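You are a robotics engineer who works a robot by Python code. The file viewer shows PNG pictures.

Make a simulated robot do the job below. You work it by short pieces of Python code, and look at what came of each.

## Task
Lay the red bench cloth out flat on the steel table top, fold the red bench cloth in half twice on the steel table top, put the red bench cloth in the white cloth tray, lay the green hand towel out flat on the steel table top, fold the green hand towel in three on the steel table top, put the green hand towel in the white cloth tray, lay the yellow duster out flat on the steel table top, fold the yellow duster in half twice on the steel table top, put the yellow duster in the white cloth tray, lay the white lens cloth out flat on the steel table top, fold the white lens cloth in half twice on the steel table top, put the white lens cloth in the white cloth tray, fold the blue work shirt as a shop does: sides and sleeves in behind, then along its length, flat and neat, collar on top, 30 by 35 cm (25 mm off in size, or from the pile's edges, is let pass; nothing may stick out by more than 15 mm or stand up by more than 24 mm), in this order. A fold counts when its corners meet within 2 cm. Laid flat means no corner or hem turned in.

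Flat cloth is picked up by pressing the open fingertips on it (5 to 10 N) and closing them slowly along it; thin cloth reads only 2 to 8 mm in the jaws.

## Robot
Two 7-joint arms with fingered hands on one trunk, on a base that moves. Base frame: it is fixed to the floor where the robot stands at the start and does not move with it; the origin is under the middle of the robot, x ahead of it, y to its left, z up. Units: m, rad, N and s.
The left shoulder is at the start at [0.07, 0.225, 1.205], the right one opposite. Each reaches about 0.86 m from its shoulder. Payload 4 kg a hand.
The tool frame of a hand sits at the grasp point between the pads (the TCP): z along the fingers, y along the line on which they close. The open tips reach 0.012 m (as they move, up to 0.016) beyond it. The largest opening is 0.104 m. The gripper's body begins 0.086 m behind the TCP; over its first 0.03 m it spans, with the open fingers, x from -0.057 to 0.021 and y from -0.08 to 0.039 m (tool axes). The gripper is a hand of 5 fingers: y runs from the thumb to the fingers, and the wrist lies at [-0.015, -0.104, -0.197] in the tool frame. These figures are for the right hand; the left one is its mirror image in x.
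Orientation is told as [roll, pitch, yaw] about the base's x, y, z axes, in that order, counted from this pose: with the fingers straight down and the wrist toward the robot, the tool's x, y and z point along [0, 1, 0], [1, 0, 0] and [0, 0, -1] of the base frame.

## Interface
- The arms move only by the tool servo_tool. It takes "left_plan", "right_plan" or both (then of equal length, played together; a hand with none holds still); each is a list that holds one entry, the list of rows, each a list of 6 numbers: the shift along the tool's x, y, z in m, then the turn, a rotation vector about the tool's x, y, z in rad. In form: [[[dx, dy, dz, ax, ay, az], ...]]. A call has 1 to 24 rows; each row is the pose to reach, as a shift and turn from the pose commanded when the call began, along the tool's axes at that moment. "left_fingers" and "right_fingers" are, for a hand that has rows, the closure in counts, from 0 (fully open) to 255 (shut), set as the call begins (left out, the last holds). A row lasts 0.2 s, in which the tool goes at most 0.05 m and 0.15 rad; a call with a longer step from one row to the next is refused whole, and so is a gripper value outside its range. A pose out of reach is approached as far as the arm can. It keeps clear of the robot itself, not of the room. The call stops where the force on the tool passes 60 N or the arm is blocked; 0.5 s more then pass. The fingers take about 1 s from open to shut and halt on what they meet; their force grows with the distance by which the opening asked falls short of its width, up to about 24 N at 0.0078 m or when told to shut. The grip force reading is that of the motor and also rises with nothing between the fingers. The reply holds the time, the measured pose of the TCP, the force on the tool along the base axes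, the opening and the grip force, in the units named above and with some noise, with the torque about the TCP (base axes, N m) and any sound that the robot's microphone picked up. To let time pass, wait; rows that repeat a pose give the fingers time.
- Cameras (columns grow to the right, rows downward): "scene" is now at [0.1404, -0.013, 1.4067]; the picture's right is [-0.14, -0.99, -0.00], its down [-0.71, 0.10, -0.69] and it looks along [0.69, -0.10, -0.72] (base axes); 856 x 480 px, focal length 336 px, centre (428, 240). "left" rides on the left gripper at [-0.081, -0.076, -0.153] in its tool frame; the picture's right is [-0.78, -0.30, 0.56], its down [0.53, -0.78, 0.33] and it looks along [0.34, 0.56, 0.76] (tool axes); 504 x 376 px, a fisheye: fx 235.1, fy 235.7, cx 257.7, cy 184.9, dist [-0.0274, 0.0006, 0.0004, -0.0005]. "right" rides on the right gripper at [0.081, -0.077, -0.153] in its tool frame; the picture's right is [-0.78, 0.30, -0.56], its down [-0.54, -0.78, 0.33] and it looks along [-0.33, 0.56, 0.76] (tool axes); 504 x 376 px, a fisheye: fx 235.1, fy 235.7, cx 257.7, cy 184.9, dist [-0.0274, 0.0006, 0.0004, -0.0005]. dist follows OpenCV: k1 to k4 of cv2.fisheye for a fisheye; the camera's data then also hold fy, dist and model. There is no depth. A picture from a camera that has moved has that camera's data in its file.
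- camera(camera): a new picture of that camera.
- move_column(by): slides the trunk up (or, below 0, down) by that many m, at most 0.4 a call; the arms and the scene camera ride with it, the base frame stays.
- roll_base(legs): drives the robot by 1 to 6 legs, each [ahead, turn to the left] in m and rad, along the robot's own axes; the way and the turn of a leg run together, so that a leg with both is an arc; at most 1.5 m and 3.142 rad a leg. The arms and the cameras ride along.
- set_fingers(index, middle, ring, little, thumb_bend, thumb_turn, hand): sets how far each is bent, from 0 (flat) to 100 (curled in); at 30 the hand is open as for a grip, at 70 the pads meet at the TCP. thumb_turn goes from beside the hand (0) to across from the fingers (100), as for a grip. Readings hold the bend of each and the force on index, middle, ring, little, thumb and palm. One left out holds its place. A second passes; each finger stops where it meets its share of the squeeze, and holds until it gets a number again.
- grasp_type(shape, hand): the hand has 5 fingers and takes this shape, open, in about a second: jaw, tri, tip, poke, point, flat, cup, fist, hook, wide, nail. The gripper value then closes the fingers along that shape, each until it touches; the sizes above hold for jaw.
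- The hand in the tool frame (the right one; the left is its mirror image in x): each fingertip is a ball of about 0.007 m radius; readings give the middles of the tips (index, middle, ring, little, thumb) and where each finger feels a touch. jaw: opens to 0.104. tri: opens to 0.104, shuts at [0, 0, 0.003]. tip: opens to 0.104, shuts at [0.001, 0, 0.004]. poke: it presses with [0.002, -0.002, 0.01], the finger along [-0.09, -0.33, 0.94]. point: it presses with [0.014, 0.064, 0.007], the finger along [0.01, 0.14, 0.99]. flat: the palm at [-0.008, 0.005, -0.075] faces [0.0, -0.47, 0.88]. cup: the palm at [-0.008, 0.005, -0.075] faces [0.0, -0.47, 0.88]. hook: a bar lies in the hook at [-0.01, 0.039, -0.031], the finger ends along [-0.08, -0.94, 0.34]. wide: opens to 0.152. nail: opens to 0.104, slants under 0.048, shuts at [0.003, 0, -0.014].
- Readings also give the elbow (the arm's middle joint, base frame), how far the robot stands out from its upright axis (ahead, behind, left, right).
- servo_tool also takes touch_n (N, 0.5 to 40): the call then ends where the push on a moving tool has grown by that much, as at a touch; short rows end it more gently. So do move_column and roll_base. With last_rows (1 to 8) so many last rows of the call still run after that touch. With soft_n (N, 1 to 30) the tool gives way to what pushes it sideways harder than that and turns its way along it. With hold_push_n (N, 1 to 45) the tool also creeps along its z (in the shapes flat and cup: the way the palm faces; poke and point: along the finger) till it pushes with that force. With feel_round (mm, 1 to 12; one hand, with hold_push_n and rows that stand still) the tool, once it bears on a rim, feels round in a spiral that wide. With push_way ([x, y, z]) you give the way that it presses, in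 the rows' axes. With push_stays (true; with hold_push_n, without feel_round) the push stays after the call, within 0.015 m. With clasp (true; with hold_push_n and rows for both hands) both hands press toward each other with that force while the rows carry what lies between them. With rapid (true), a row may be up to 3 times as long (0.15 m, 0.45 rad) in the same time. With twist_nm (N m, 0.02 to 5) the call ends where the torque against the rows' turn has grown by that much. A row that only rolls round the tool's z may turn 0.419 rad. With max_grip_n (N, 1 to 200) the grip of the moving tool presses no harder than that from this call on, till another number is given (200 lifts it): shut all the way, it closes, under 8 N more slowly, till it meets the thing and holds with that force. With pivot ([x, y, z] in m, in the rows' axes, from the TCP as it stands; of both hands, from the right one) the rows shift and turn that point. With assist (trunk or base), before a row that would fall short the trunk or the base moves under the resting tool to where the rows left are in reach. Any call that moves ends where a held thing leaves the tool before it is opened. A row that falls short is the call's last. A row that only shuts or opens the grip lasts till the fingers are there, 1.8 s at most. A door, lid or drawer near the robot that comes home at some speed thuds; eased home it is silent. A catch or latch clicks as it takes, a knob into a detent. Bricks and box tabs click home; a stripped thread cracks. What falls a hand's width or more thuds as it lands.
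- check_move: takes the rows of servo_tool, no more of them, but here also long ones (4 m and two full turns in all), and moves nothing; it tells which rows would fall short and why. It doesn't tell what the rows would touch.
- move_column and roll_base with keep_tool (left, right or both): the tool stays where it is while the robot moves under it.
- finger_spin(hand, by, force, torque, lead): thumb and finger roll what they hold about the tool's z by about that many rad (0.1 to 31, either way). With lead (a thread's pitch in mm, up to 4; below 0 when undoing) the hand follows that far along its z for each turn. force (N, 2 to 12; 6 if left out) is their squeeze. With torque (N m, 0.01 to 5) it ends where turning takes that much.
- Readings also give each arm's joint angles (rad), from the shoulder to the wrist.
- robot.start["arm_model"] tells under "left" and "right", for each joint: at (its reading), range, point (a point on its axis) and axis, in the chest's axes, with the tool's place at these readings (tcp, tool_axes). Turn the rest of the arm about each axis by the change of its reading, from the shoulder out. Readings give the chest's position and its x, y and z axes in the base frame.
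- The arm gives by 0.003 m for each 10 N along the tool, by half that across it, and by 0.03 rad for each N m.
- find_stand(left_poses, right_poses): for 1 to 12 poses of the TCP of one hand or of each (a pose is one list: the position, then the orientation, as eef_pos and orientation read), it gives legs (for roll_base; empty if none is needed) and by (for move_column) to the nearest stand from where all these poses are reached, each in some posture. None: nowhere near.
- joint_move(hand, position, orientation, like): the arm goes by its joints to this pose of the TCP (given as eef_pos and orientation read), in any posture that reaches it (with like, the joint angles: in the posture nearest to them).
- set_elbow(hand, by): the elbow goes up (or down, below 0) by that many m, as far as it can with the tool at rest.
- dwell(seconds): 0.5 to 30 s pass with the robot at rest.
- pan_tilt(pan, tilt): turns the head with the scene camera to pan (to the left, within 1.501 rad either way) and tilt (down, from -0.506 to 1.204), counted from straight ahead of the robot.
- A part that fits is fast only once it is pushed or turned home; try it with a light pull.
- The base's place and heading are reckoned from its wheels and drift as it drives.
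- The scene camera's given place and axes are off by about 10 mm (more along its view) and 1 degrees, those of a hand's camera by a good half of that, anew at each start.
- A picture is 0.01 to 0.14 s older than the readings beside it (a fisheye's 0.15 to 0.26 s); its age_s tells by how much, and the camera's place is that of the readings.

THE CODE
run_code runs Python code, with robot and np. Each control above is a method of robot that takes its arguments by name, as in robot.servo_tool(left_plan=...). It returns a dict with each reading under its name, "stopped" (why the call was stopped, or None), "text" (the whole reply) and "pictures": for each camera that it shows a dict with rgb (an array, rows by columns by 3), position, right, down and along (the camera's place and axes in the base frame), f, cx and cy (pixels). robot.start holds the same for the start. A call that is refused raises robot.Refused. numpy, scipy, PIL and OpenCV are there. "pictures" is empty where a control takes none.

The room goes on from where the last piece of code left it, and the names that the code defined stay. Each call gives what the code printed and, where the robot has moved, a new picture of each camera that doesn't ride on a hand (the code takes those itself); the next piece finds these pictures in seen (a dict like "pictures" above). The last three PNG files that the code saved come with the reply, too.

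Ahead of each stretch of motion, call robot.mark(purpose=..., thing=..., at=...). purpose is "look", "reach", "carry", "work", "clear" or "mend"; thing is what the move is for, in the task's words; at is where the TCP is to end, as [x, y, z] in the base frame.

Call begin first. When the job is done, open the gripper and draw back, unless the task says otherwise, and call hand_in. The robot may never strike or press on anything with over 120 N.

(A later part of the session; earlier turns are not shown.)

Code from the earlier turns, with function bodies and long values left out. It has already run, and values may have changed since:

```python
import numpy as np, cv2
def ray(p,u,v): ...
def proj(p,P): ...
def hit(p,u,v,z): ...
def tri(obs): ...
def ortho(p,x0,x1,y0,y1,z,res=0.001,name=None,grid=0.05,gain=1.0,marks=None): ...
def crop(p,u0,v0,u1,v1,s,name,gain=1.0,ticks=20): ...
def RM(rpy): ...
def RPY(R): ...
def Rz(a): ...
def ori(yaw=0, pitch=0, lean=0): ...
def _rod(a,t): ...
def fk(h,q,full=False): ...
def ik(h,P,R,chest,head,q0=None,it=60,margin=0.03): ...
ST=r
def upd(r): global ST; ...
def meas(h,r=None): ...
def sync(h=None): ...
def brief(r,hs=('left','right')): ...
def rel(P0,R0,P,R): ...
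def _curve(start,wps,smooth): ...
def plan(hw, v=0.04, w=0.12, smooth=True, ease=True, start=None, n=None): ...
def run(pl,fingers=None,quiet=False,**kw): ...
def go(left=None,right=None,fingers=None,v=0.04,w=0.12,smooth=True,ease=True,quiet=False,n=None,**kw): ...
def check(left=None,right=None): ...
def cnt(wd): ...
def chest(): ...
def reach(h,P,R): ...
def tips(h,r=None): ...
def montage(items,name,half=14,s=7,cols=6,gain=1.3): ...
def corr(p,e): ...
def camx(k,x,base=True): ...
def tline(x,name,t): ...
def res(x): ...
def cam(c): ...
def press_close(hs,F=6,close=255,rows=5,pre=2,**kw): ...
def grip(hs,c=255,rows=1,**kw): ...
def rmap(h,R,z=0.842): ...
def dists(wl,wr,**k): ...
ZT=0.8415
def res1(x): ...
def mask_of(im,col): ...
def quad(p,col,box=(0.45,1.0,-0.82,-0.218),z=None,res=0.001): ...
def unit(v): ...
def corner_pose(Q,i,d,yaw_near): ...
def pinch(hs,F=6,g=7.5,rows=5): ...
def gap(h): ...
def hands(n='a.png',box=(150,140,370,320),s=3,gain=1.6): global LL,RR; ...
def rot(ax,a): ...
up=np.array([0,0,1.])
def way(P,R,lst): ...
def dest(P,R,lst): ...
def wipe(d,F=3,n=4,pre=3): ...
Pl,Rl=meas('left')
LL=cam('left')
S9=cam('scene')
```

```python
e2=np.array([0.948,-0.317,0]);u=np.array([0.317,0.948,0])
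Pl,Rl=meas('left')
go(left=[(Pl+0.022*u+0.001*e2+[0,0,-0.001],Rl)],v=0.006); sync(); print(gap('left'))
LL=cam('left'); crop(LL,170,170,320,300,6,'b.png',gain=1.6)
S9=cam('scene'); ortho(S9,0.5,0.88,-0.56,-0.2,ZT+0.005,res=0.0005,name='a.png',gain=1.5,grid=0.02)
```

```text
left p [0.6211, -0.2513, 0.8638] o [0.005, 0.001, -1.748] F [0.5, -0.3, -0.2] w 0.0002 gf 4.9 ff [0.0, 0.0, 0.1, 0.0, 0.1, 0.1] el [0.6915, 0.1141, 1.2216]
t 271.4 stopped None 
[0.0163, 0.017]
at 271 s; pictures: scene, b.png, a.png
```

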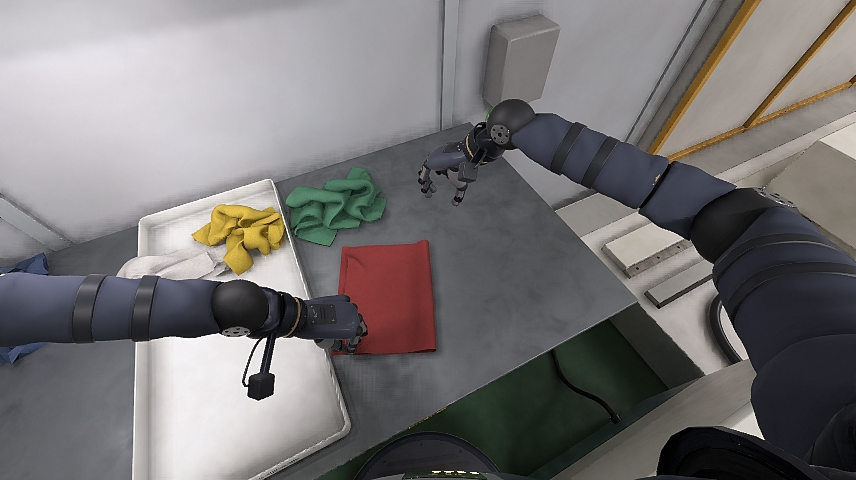

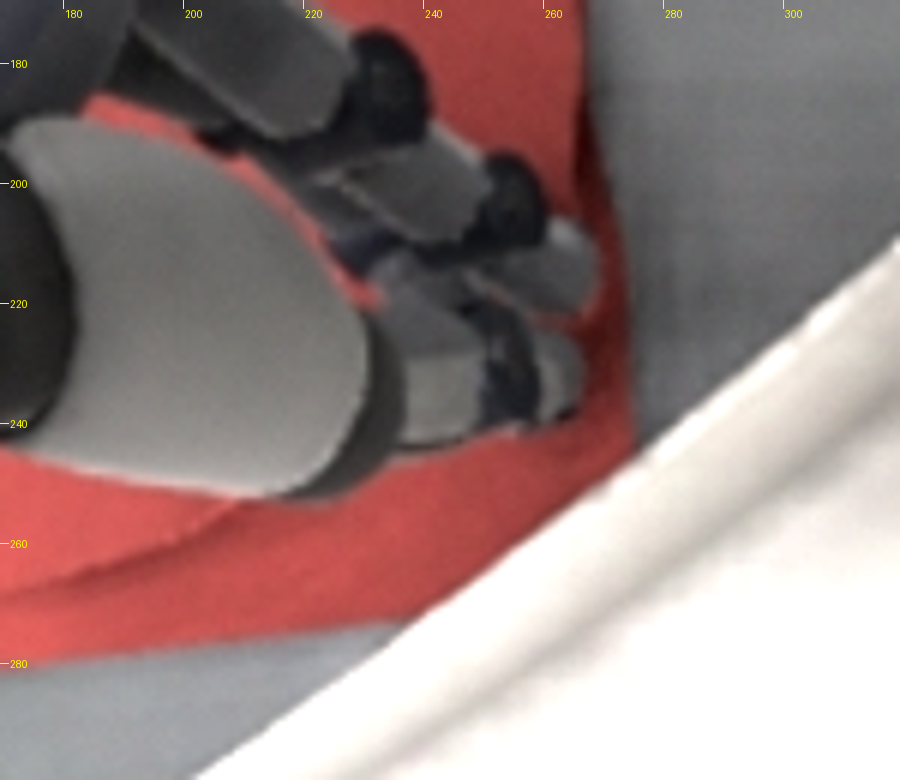

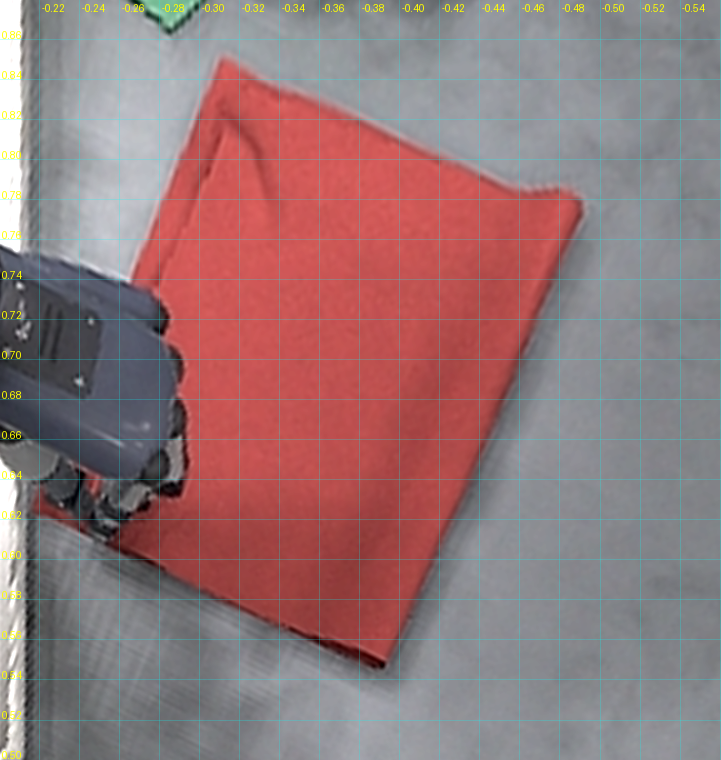

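```python
Rr=ori(0.9)
robot.mark(purpose='mend',thing='red bench cloth, slide it clear of the tray',at=[0.635,-0.46,0.855])
go(right=[([0.70,-0.46,0.92],Rr),([0.645,-0.40,0.885],Rr),([0.645,-0.40,0.856],Rr)],fingers={'right':cnt(0.02)},v=0.03); sync()
Pl,Rl=meas('left');Pr,Rr=meas('right')
d=np.array([-0.005,-0.06,0])
dz=-0.002 if ST['right_force'][2]<2 else (0 if ST['right_force'][2]<6 else 0.002)
go(left=[(Pl+d*0.97,Rl)],right=[(Pr+d+[0,0,dz],Rr)],v=0.012); sync()
Pr,Rr=meas('right')
go(right=[(Pr+[0,0,0.03],Rr),([0.76,-0.43,0.93],ori(1.0))],v=0.03); sync()
S9=cam('scene'); ortho(S9,0.5,0.88,-0.6,-0.24,ZT+0.005,res=0.0005,name='a.png',gain=1.5,grid=0.02)
hands('c.png',box=(100,100,400,376),s=2)
```

```text
right p [0.6454, -0.3977, 0.8559] o [-0.002, -0.002, 0.904] F [-0.3, -0.3, 0.9] w 0.0207 gf 0.1 ff [0.0, 0.1, 0.0, 0.0, 0.0, 0.0] el [0.3761, -0.7045, 1.101]
t 274.0 stopped None 
left p [0.6166, -0.3086, 0.8622] o [0.005, 0.002, -1.748] F [-0.4, 0.4, -0.4] w 0.0002 gf 5.0 ff [0.0, 0.0, 0.0, 0.0, 0.1, 0.0] el [0.7038, 0.0639, 1.2046]
right p [0.6393, -0.4588, 0.8547] o [-0.002, -0.002, 0.902] F [0.5, 0.2, 0.3] w 0.0194 gf 0.0 ff [0.0, 0.0, 0.0, 0.0, 0.0, 0.0] el [0.3488, -0.734, 1.122]
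t 276.0 stopped None 
right p [0.7603, -0.433, 0.9284] o [0.003, 0.004, 1.0] F [-0.1, -0.2, -0.8] w 0.0197 gf 0.0 ff [0.1, 0.0, 0.0, 0.1, 0.0, 0.1] el [0.4482, -0.6841, 1.1431]
t 278.3 stopped None
at 278 s; pictures: scene, a.png, c.png
```

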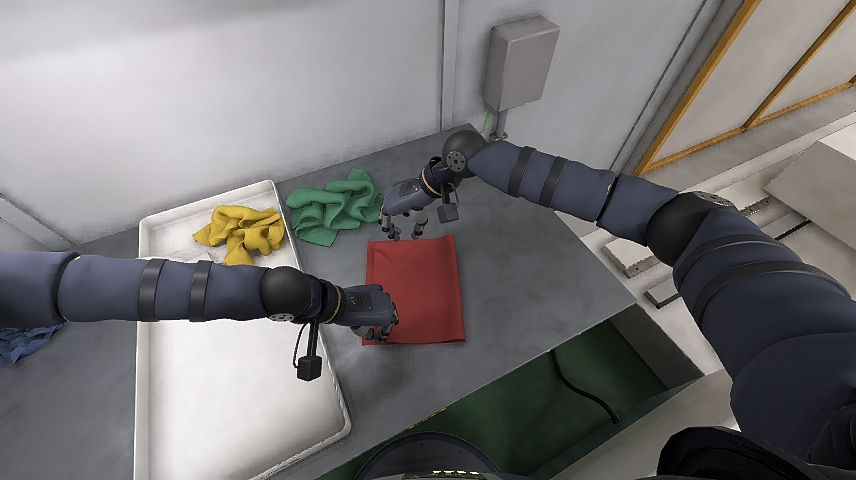

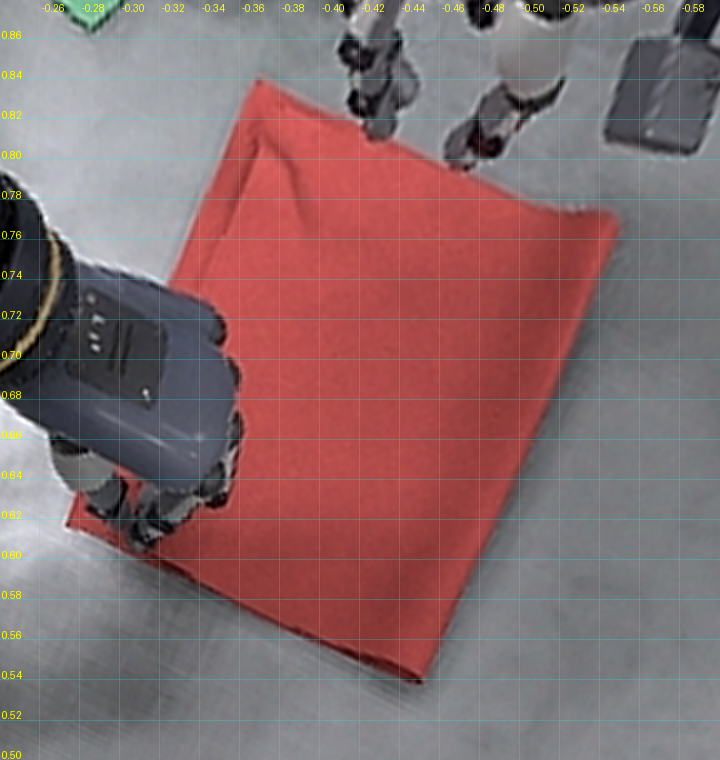

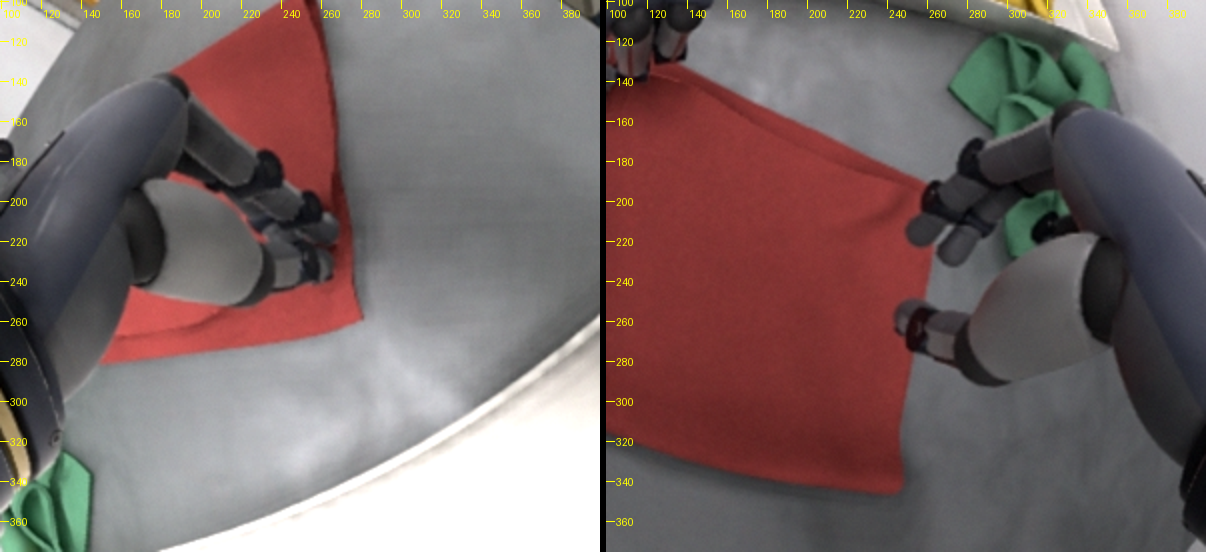

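```python
A_=np.array([0.617,-0.274,0]);B_=np.array([0.840,-0.370,0]); e2=unit(B_-A_); u=np.array([-e2[1],e2[0],0])
Pl,Rl=meas('left')
robot.mark(purpose='mend',thing='red bench cloth, top layer',at=[0.617,-0.315,0.91])
go(left=[(Pl-0.008*u+0.006*e2+[0,0,0.05],Rl)],v=0.012); sync(); print(gap('left'))
S9=cam('scene'); ortho(S9,0.5,0.88,-0.6,-0.24,ZT+0.005,res=0.0005,name='a.png',gain=1.5,grid=0.02)
hands('c.png',box=(100,80,400,356),s=2)
```

```text
left p [0.6178, -0.3172, 0.9146] o [0.005, 0.001, -1.748] F [-0.1, 0.5, -0.6] w 0.0002 gf 5.9 ff [0.0, 0.1, 0.0, 0.0, 0.0, 0.1] el [0.7097, 0.0658, 1.2282]
t 279.9 stopped None 
[0.0163, 0.017]
at 280 s; pictures: scene, a.png, c.png
```

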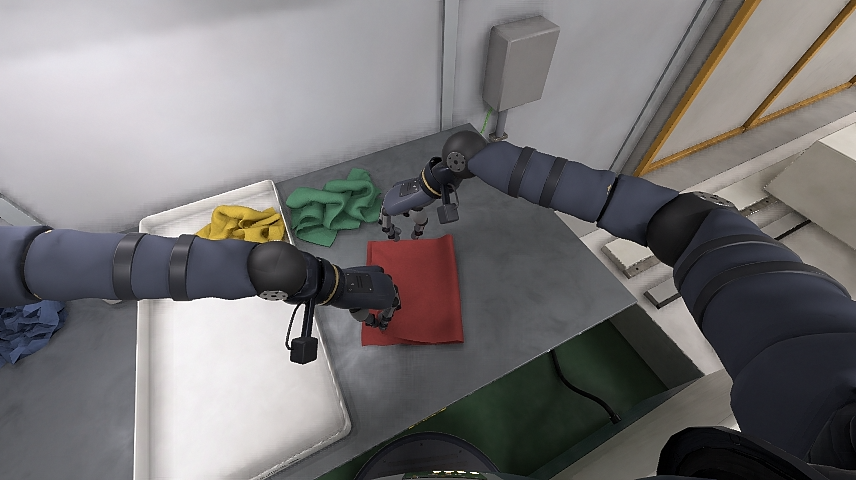

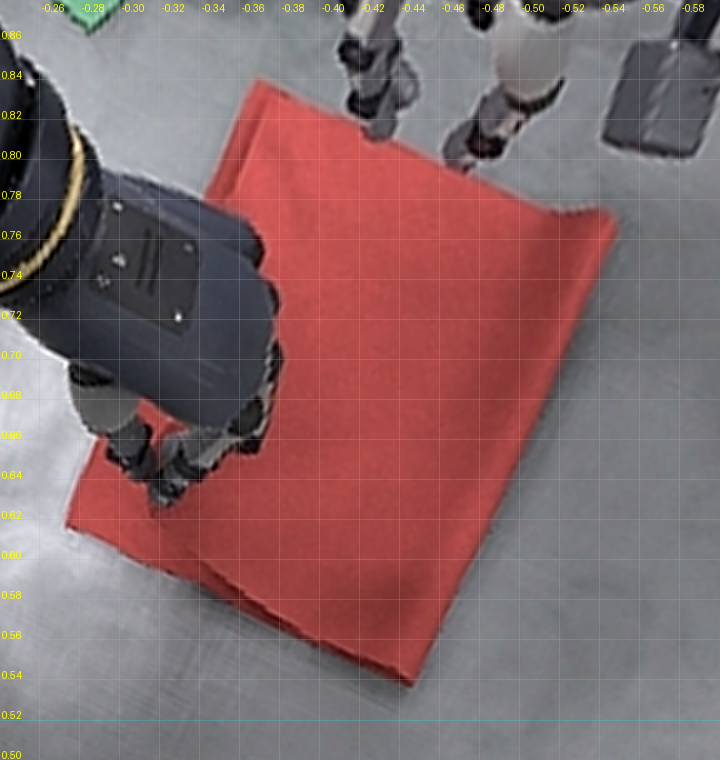

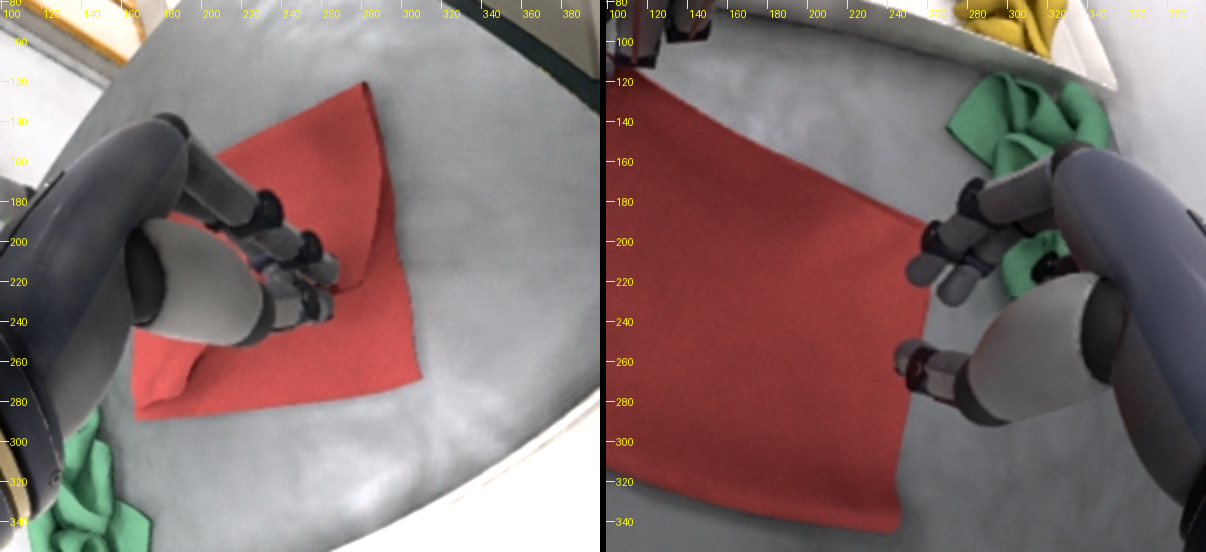

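```python
Pl,Rl=meas('left')
go(left=[(Pl+0.018*u+[0,0,0.004],Rl)],v=0.008); sync(); print(gap('left'))
S9=cam('scene'); ortho(S9,0.5,0.88,-0.6,-0.24,ZT+0.005,res=0.0005,name='a.png',gain=1.5,grid=0.02)
LL=cam('left'); crop(LL,130,90,350,320,3,'b.png',gain=1.6)
```

```text
left p [0.6265, -0.3014, 0.9173] o [0.005, 0.001, -1.748] F [-0.1, 0.3, -0.8] w 0.0002 gf 5.1 ff [0.1, 0.1, 0.0, 0.0, 0.0, 0.0] el [0.7047, 0.0798, 1.2377]
t 281.4 stopped None 
[0.0163, 0.017]
at 282 s; pictures: scene, a.png, b.png
```

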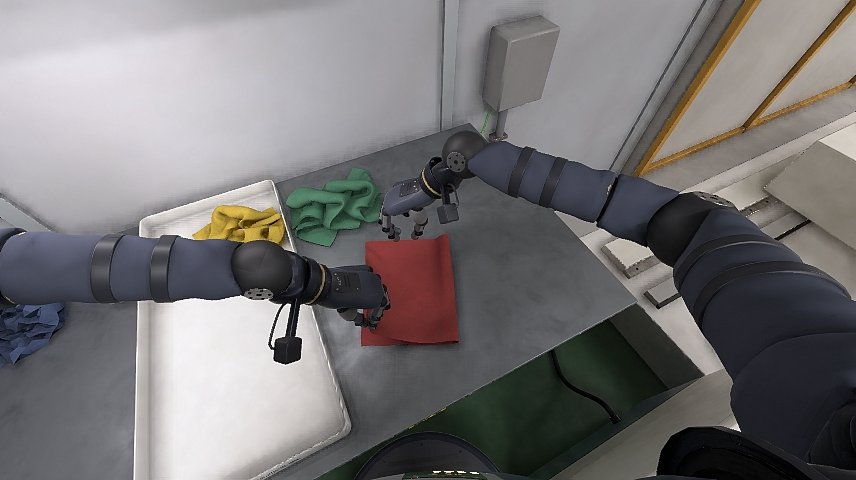

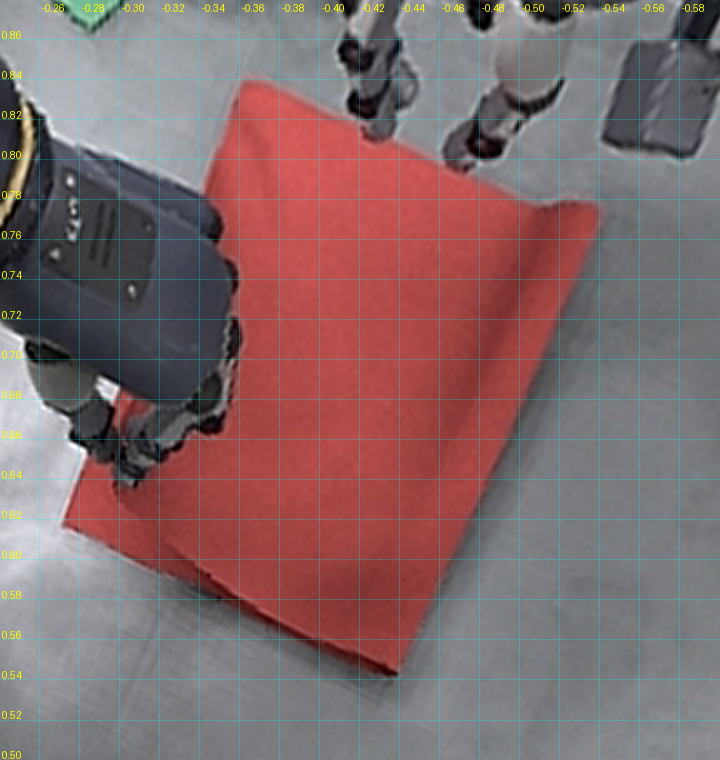

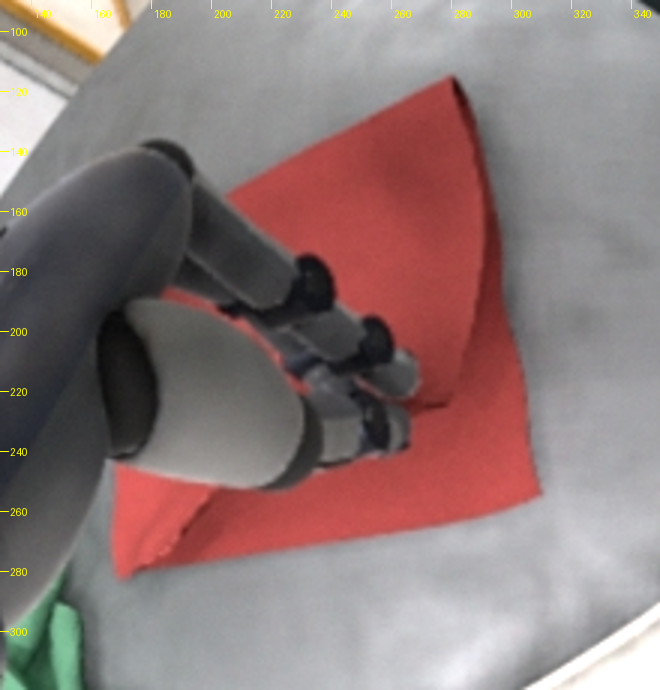

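```python
A_=np.array([0.617,-0.272,0]); ax=np.cross(up,u)
T=A_-0.016*u+0.011*e2
Rl2=rot(ax,0.3)@Rl
go(left=[(T+[0,0,0.866],Rl2)],v=0.012,quiet=True); sync()
grip(['left'],cnt(0.016))
go(left=[(T+0.016*u+[0,0,0.866],Rl2),(T+0.03*u+[0,0,0.89],Rl2),([0.72,-0.26,0.95],ori(-1.4))],v=0.02); sync()
S9=cam('scene'); ortho(S9,0.5,0.88,-0.6,-0.24,ZT+0.005,res=0.0005,name='a.png',gain=1.5,grid=0.02)
hands('c.png',box=(100,80,460,356),s=2)
```

```text
left p [0.6196, -0.2932, 0.8679] o [-0.064, -0.284, -1.742] F [0.2, 0.2, -0.3] w 0.0175 gf 0.1 ff [0.0, 0.0, 0.0, 0.0, 0.0, 0.0] el [0.7161, 0.0584, 1.2571]
t 284.7 stopped None 
left p [0.7221, -0.2583, 0.9476] o [-0.002, -0.001, -1.4] F [0.2, 0.4, -0.1] w 0.0176 gf 0.0 ff [0.0, 0.0, 0.0, 0.1, 0.0, 0.1] el [0.6911, 0.118, 1.2954]
t 287.1 stopped None
at 287 s; pictures: scene, a.png, c.png
```

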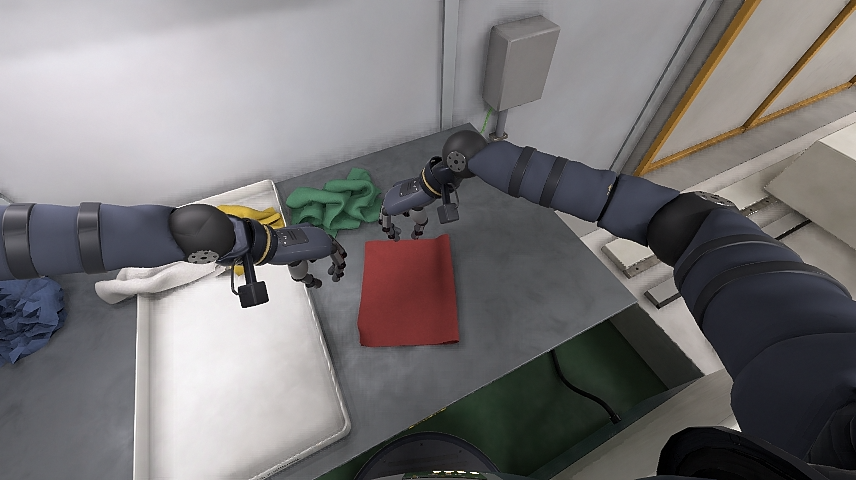

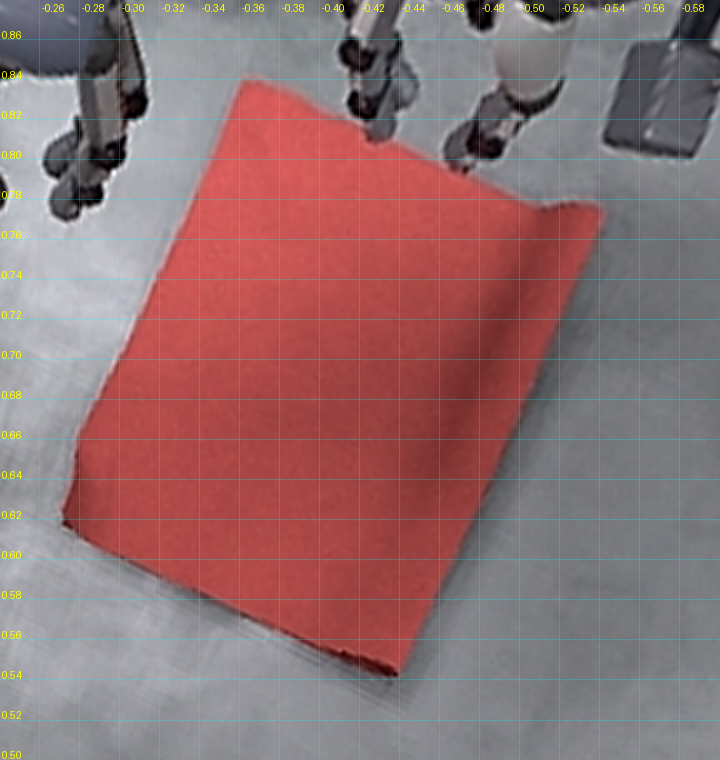

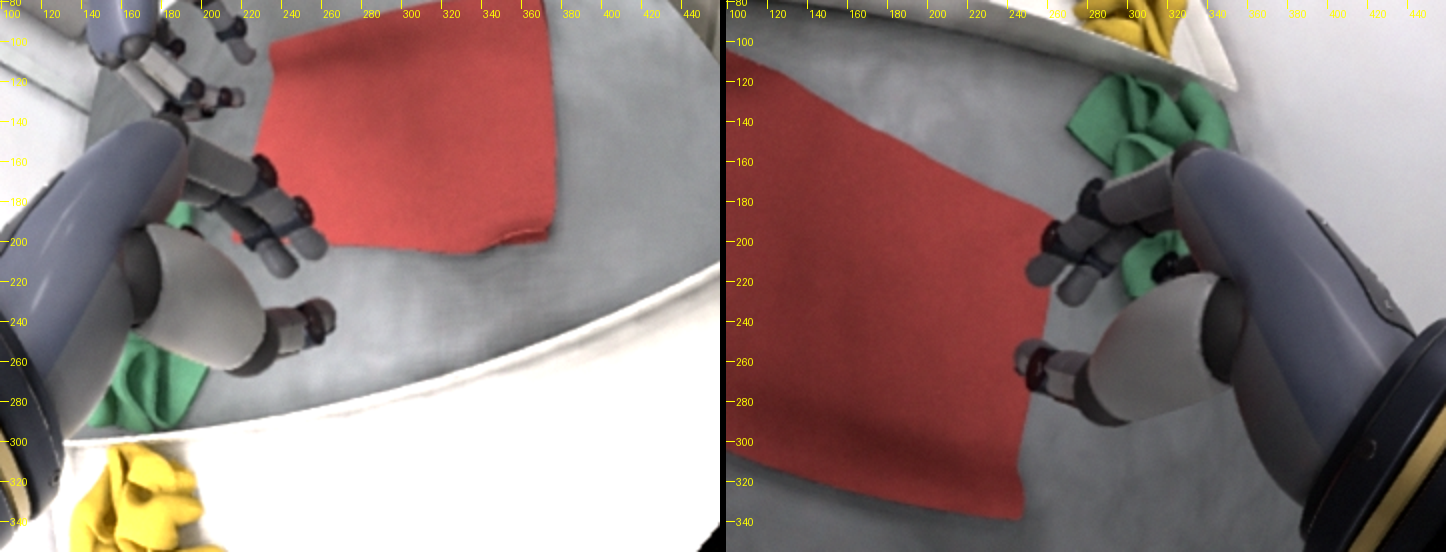

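```python
Q=quad(S9,'red'); print(Q)
B_=np.array([0.840,-0.365,0]);A_=np.array([0.617,-0.272,0]); e2=unit(B_-A_); u=np.array([-e2[1],e2[0],0])
F2=B_-0.187*u-0.002*e2
pL=B_+0.028*unit(-e2-u); pR=F2+0.028*unit(-e2+u)
yaw0=np.arctan2(e2[1],e2[0]); yL=yaw0-np.pi/4; yR=yaw0+np.pi/4; print(pL,pR,yL,yR)
wl=[(pL+[0,0,0.92],ori(yL)),(pL+[0,0,0.885],ori(yL)),(pL+[0,0,0.8525],ori(yL))]
wr=[(pR+[0,0,0.925],ori(yR)),(pR+[0,0,0.89],ori(yR)),(pR+[0,0,0.8525],ori(yR))]
r=check(left=wl,right=wr)
if 'every row is in reach' in r['text']:
    robot.mark(purpose='reach',thing='red bench cloth, far corners',at=[float(v) for v in wl[-1][0]])
    go(left=wl,right=wr,fingers={'left':cnt(0.044),'right':cnt(0.048)},v=0.028); sync()
    hands('a.png')
```

```text
size 198 261 fill 0.925
[[ 0.842 -0.363]
 [ 0.621 -0.272]
 [ 0.545 -0.44 ]
 [ 0.776 -0.542]]
[ 0.8141 -0.3757  0.    ] [ 0.7555 -0.5109  0.    ] -1.1805076530323302 0.3902886737625663
every row is in reach
left fingertips at the last pose, as now bent (base frame): [[0.81, -0.393, 0.849], [0.826, -0.386, 0.849], [0.833, -0.36, 0.908], [0.842, -0.355, 0.915], [0.806, -0.361, 0.85]]
right fingertips at the last pose, as now bent (base frame): [[0.769, -0.493, 0.849], [0.776, -0.51, 0.849], [0.76, -0.534, 0.908], [0.763, -0.544, 0.915], [0.739, -0.515, 0.85]]
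left p [0.8107, -0.3761, 0.8538] o [0.0, -0.007, -1.179] F [0.0, -0.5, 1.5] w 0.0441 gf 0.0 ff [0.1, 0.0, 0.0, 0.0, 0.0, 0.0] el [0.725, -0.0186, 1.2204]
right p [0.7571, -0.5065, 0.8534] o [0.003, -0.003, 0.392] F [-1.8, -1.5, 2.1] w 0.0467 gf 0.1 ff [0.0, 0.1, 0.0, 0.0, 0.0, 0.1] el [0.3974, -0.704, 1.1183]
t 289.7 stopped None
at 290 s; pictures: scene, a.png
```

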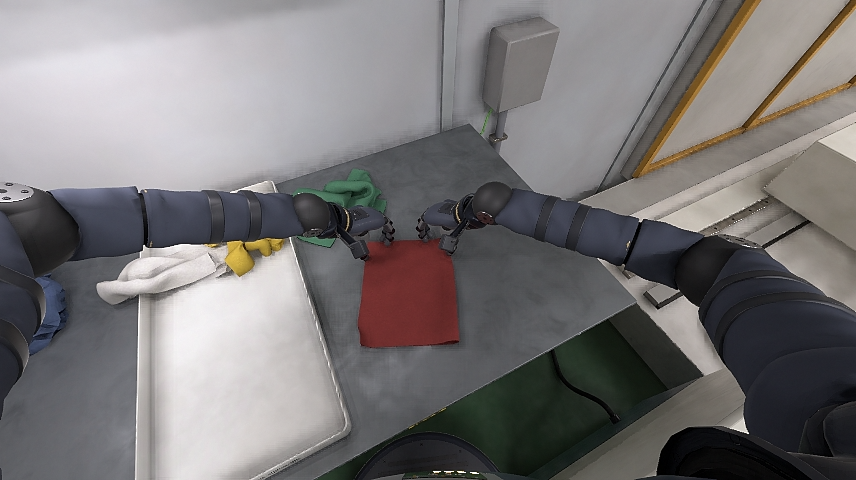

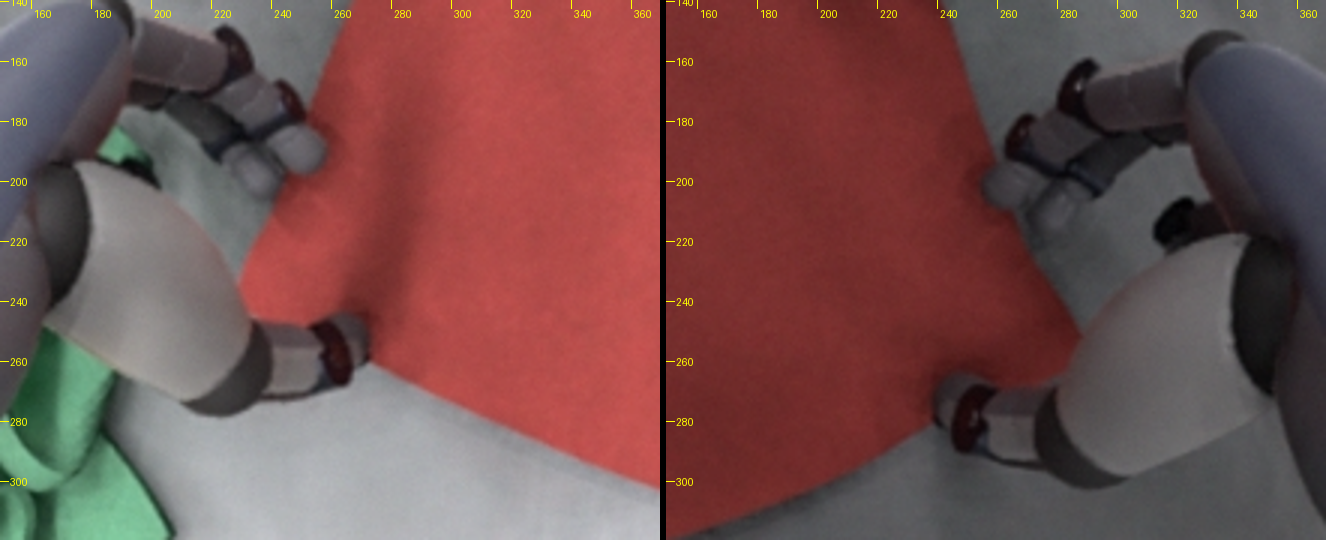

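```python
pinch(['left','right'],F=6,g=7.5,rows=9)
Pl,Rl=meas('left');Pr,Rr=meas('right'); PL0,PR0=Pl.copy(),Pr.copy()
robot.mark(purpose='work',thing='red bench cloth, second fold',at=[0.66,-0.33,0.88])
go(left=[(Pl-0.002*u+[0,0,0.012],Rl),(Pl-0.002*u-0.012*e2+[0,0,0.045],Rl)],right=[(Pr+0.002*u+[0,0,0.012],Rr),(Pr+0.002*u-0.012*e2+[0,0,0.045],Rr)],v=0.012,max_grip_n=6.5); sync(); print(gap('left'),gap('right'))
hands('a.png',box=(130,130,390,350),s=3)
```

```text
press [(0.8538, 5.4), (0.853, 6.2)]
left p [0.8095, -0.3792, 0.8533] o [-0.002, -0.009, -1.181] F [0.3, -1.3, 6.4] w 0.0078 gf 0.0 ff [0.1, 0.0, 0.1, 0.0, 0.1, 0.0] el [0.7253, -0.0215, 1.2202]
right p [0.7574, -0.5046, 0.8535] o [0.003, -0.009, 0.395] F [0.2, 1.2, 6.6] w 0.0058 gf 1.3 ff [0.0, 0.0, 0.0, 0.0, 0.1, 0.0] el [0.3971, -0.6995, 1.1127]
t 293.2 stopped None 
left gap [0.0305, 0.0243]
right gap [0.0342, 0.0184]
left p [0.7988, -0.374, 0.894] o [-0.001, -0.002, -1.18] F [0.3, -0.2, -0.6] w 0.007 gf 6.7 ff [0.0, 0.0, 0.0, 0.0, 0.1, 0.1] el [0.7271, -0.0039, 1.2388]
right p [0.7466, -0.5004, 0.8935] o [0.001, -0.003, 0.393] F [-0.3, -0.1, -0.3] w 0.0044 gf 6.4 ff [0.0, 0.0, 0.0, 0.0, 0.0, 0.0] el [0.3918, -0.7149, 1.1263]
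t 295.2 stopped None 
[0.0209, 0.0172] [0.0256, 0.0149]
at 295 s; pictures: scene, a.png
```

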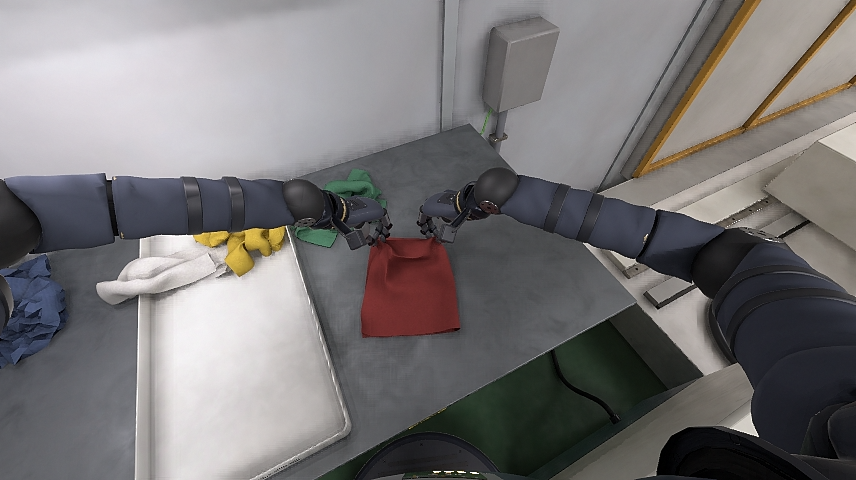

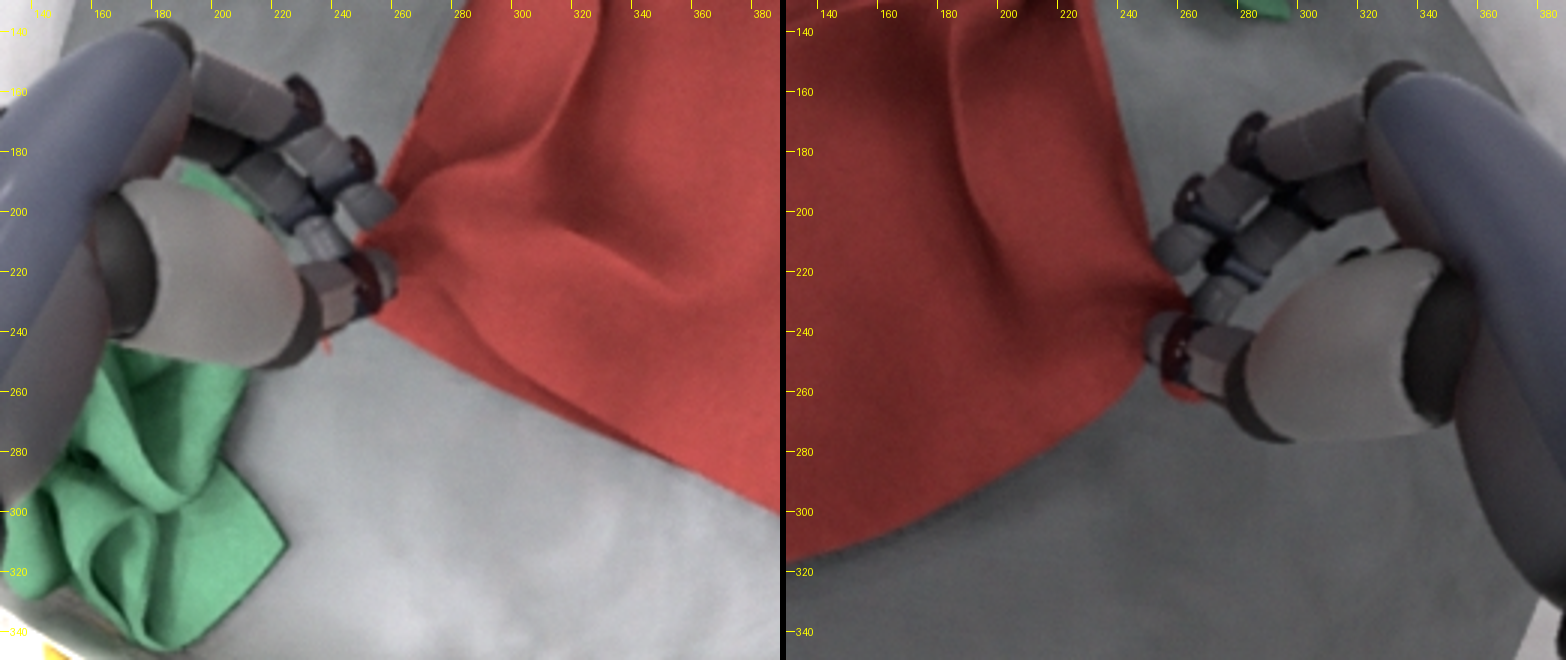

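```python
S9=cam('scene'); ortho(S9,0.5,0.88,-0.6,-0.24,ZT+0.005,res=0.0005,name='a.png',gain=1.5,grid=0.02)
print(proj(LL,[0.84,-0.365,ZT]),proj(LL,[0.83,-0.37,ZT]),hit(LL,253,236,ZT+0.003),hit(LL,350,283,ZT+0.003))
crop(LL,210,170,380,310,5,'b.png',gain=1.6)
```

```text
[246.5696 243.0999] [254.0653 238.0337] [ 0.8294 -0.3717  0.8445] [ 0.7271 -0.3187  0.8445]
at 295 s; pictures: a.png, b.png
```

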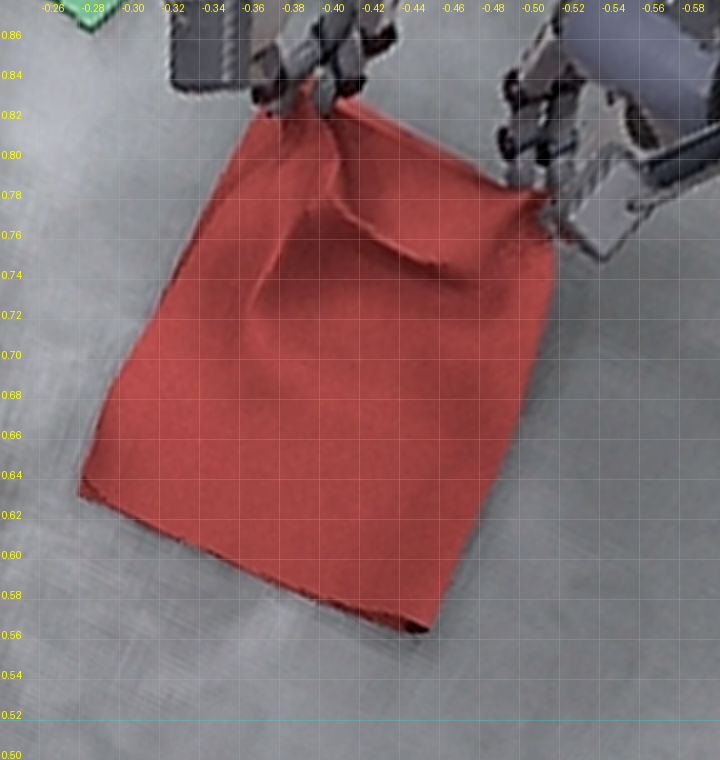

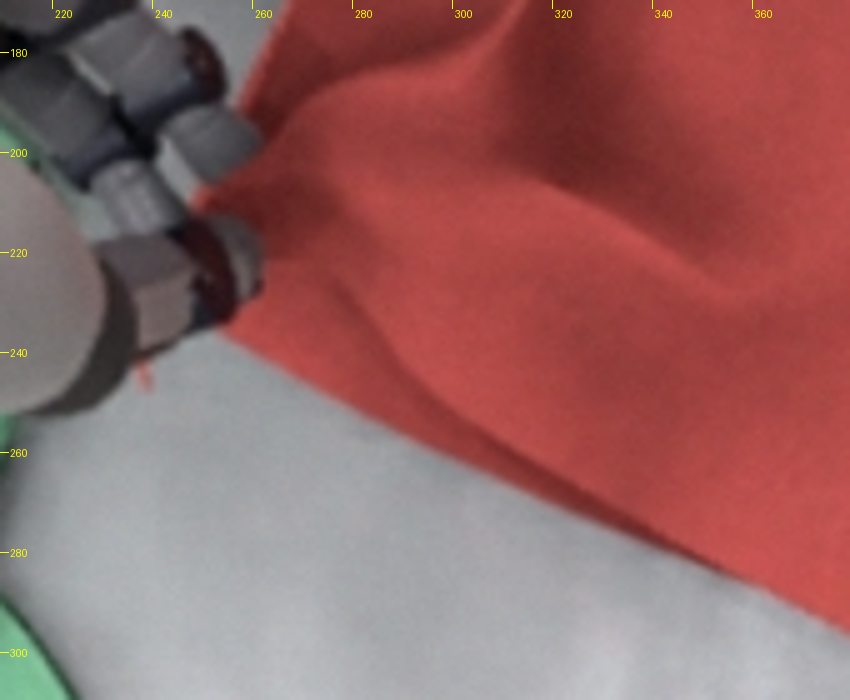

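```python
robot.mark(purpose='mend',thing='red bench cloth, both layers of the far left corner',at=[0.825,-0.39,0.853])
Pl,Rl=meas('left');Pr,Rr=meas('right')
go(left=[([0.812,-0.381,0.861],Rl)],right=[([0.758,-0.506,0.862],Rr)],v=0.015,quiet=True); sync()
grip(['left'],cnt(0.046))
Pl,Rl=meas('left')
go(left=[(Pl+[0,0,0.03],Rl),([0.825,-0.39,0.915],ori(-0.5))],v=0.02); sync()
S9=cam('scene'); ortho(S9,0.55,0.92,-0.6,-0.24,ZT+0.005,res=0.0005,name='a.png',gain=1.5,grid=0.02)
LL=cam('left'); crop(LL,180,130,400,330,4,'b.png',gain=1.6)
```

```text
left p [0.8127, -0.3802, 0.8604] o [-0.001, -0.002, -1.18] F [-0.8, -0.4, -1.4] w 0.0452 gf 0.2 ff [0.0, 0.1, 0.0, 0.1, 0.0, 0.0] el [0.7269, -0.021, 1.2263]
t 297.7 stopped None 
left p [0.8253, -0.3903, 0.9143] o [0.0, -0.001, -0.499] F [-0.8, 0.0, -0.2] w 0.0453 gf 0.1 ff [0.0, 0.0, 0.1, 0.0, 0.1, 0.0] el [0.7258, -0.0359, 1.2131]
t 300.1 stopped None
at 300 s; pictures: scene, a.png, b.png
```

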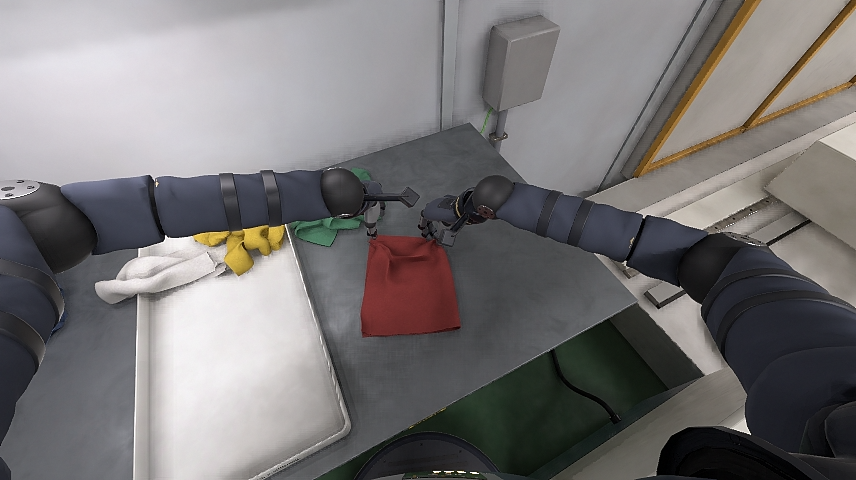

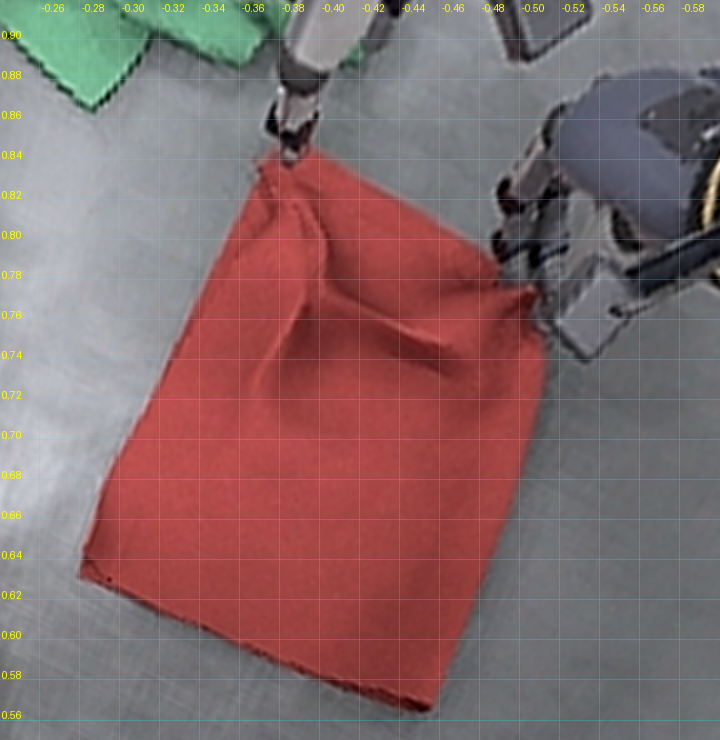

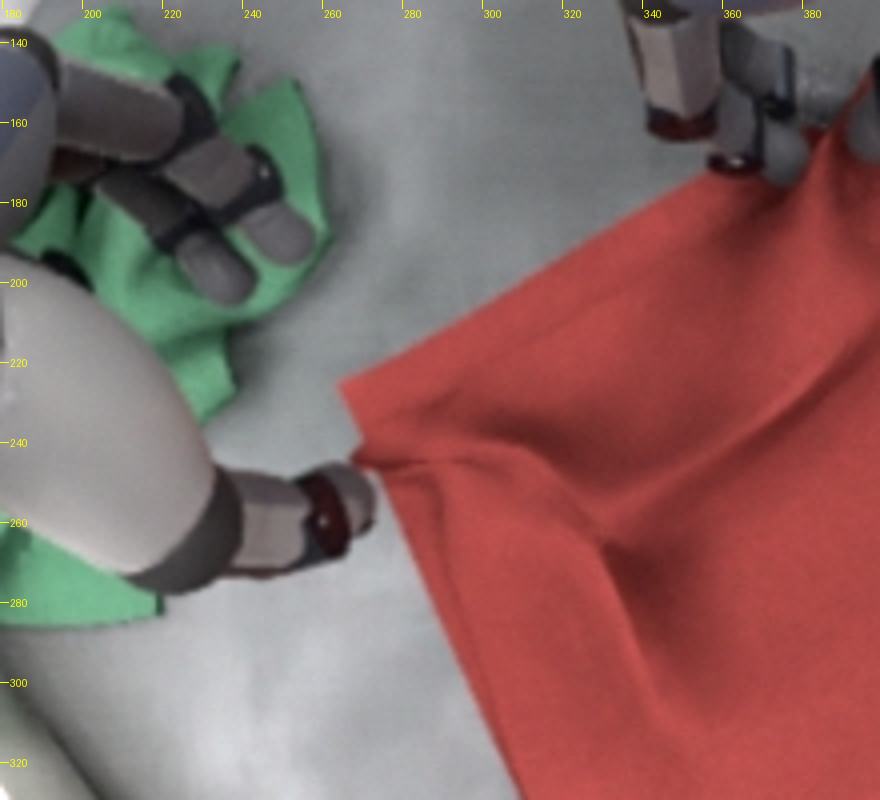

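```python
sp=lambda x,y: proj(S9,[x,y,ZT+0.005])
print('tip',tri([(LL,266,244),(S9,*sp(0.838,-0.367))]),'ridge',tri([(LL,305,242),(S9,*sp(0.805,-0.398))]),'B',hit(LL,264,225,ZT+0.002))
Rl=ori(-1.1)
G=np.array([0.815,-0.379,0.8585])
go(left=[(G+[0,0,0.03],Rl),(G,Rl)],fingers={'left':cnt(0.03)},v=0.015); sync()
grip(['left'],255,rows=5,max_grip_n=5); print(gap('left'))
LL=cam('left'); crop(LL,180,130,400,330,4,'b.png',gain=1.6)
```

```text
tip (array([ 0.8417, -0.3673,  0.8427]), [0.0008, 0.0008]) ridge (array([ 0.7997, -0.3971,  0.8534]), [0.0005, 0.0005]) B [ 0.859  -0.3829  0.8435]
left p [0.8136, -0.3803, 0.8604] o [0.006, 0.0, -1.099] F [-0.5, -0.6, -0.3] w 0.0309 gf 0.1 ff [0.0, 0.1, 0.1, 0.0, 0.1, 0.1] el [0.7256, -0.0186, 1.2184]
t 302.6 stopped None 
left p [0.8133, -0.3803, 0.8603] o [0.006, 0.0, -1.099] F [0.5, 0.2, 0.0] w 0.0 gf 4.7 ff [0.0, 0.0, 0.1, 0.0, 0.1, 0.0] el [0.7256, -0.0186, 1.2184]
t 305.1 stopped None 
[0.0121, 0.0103]
at 305 s; pictures: scene, b.png
```

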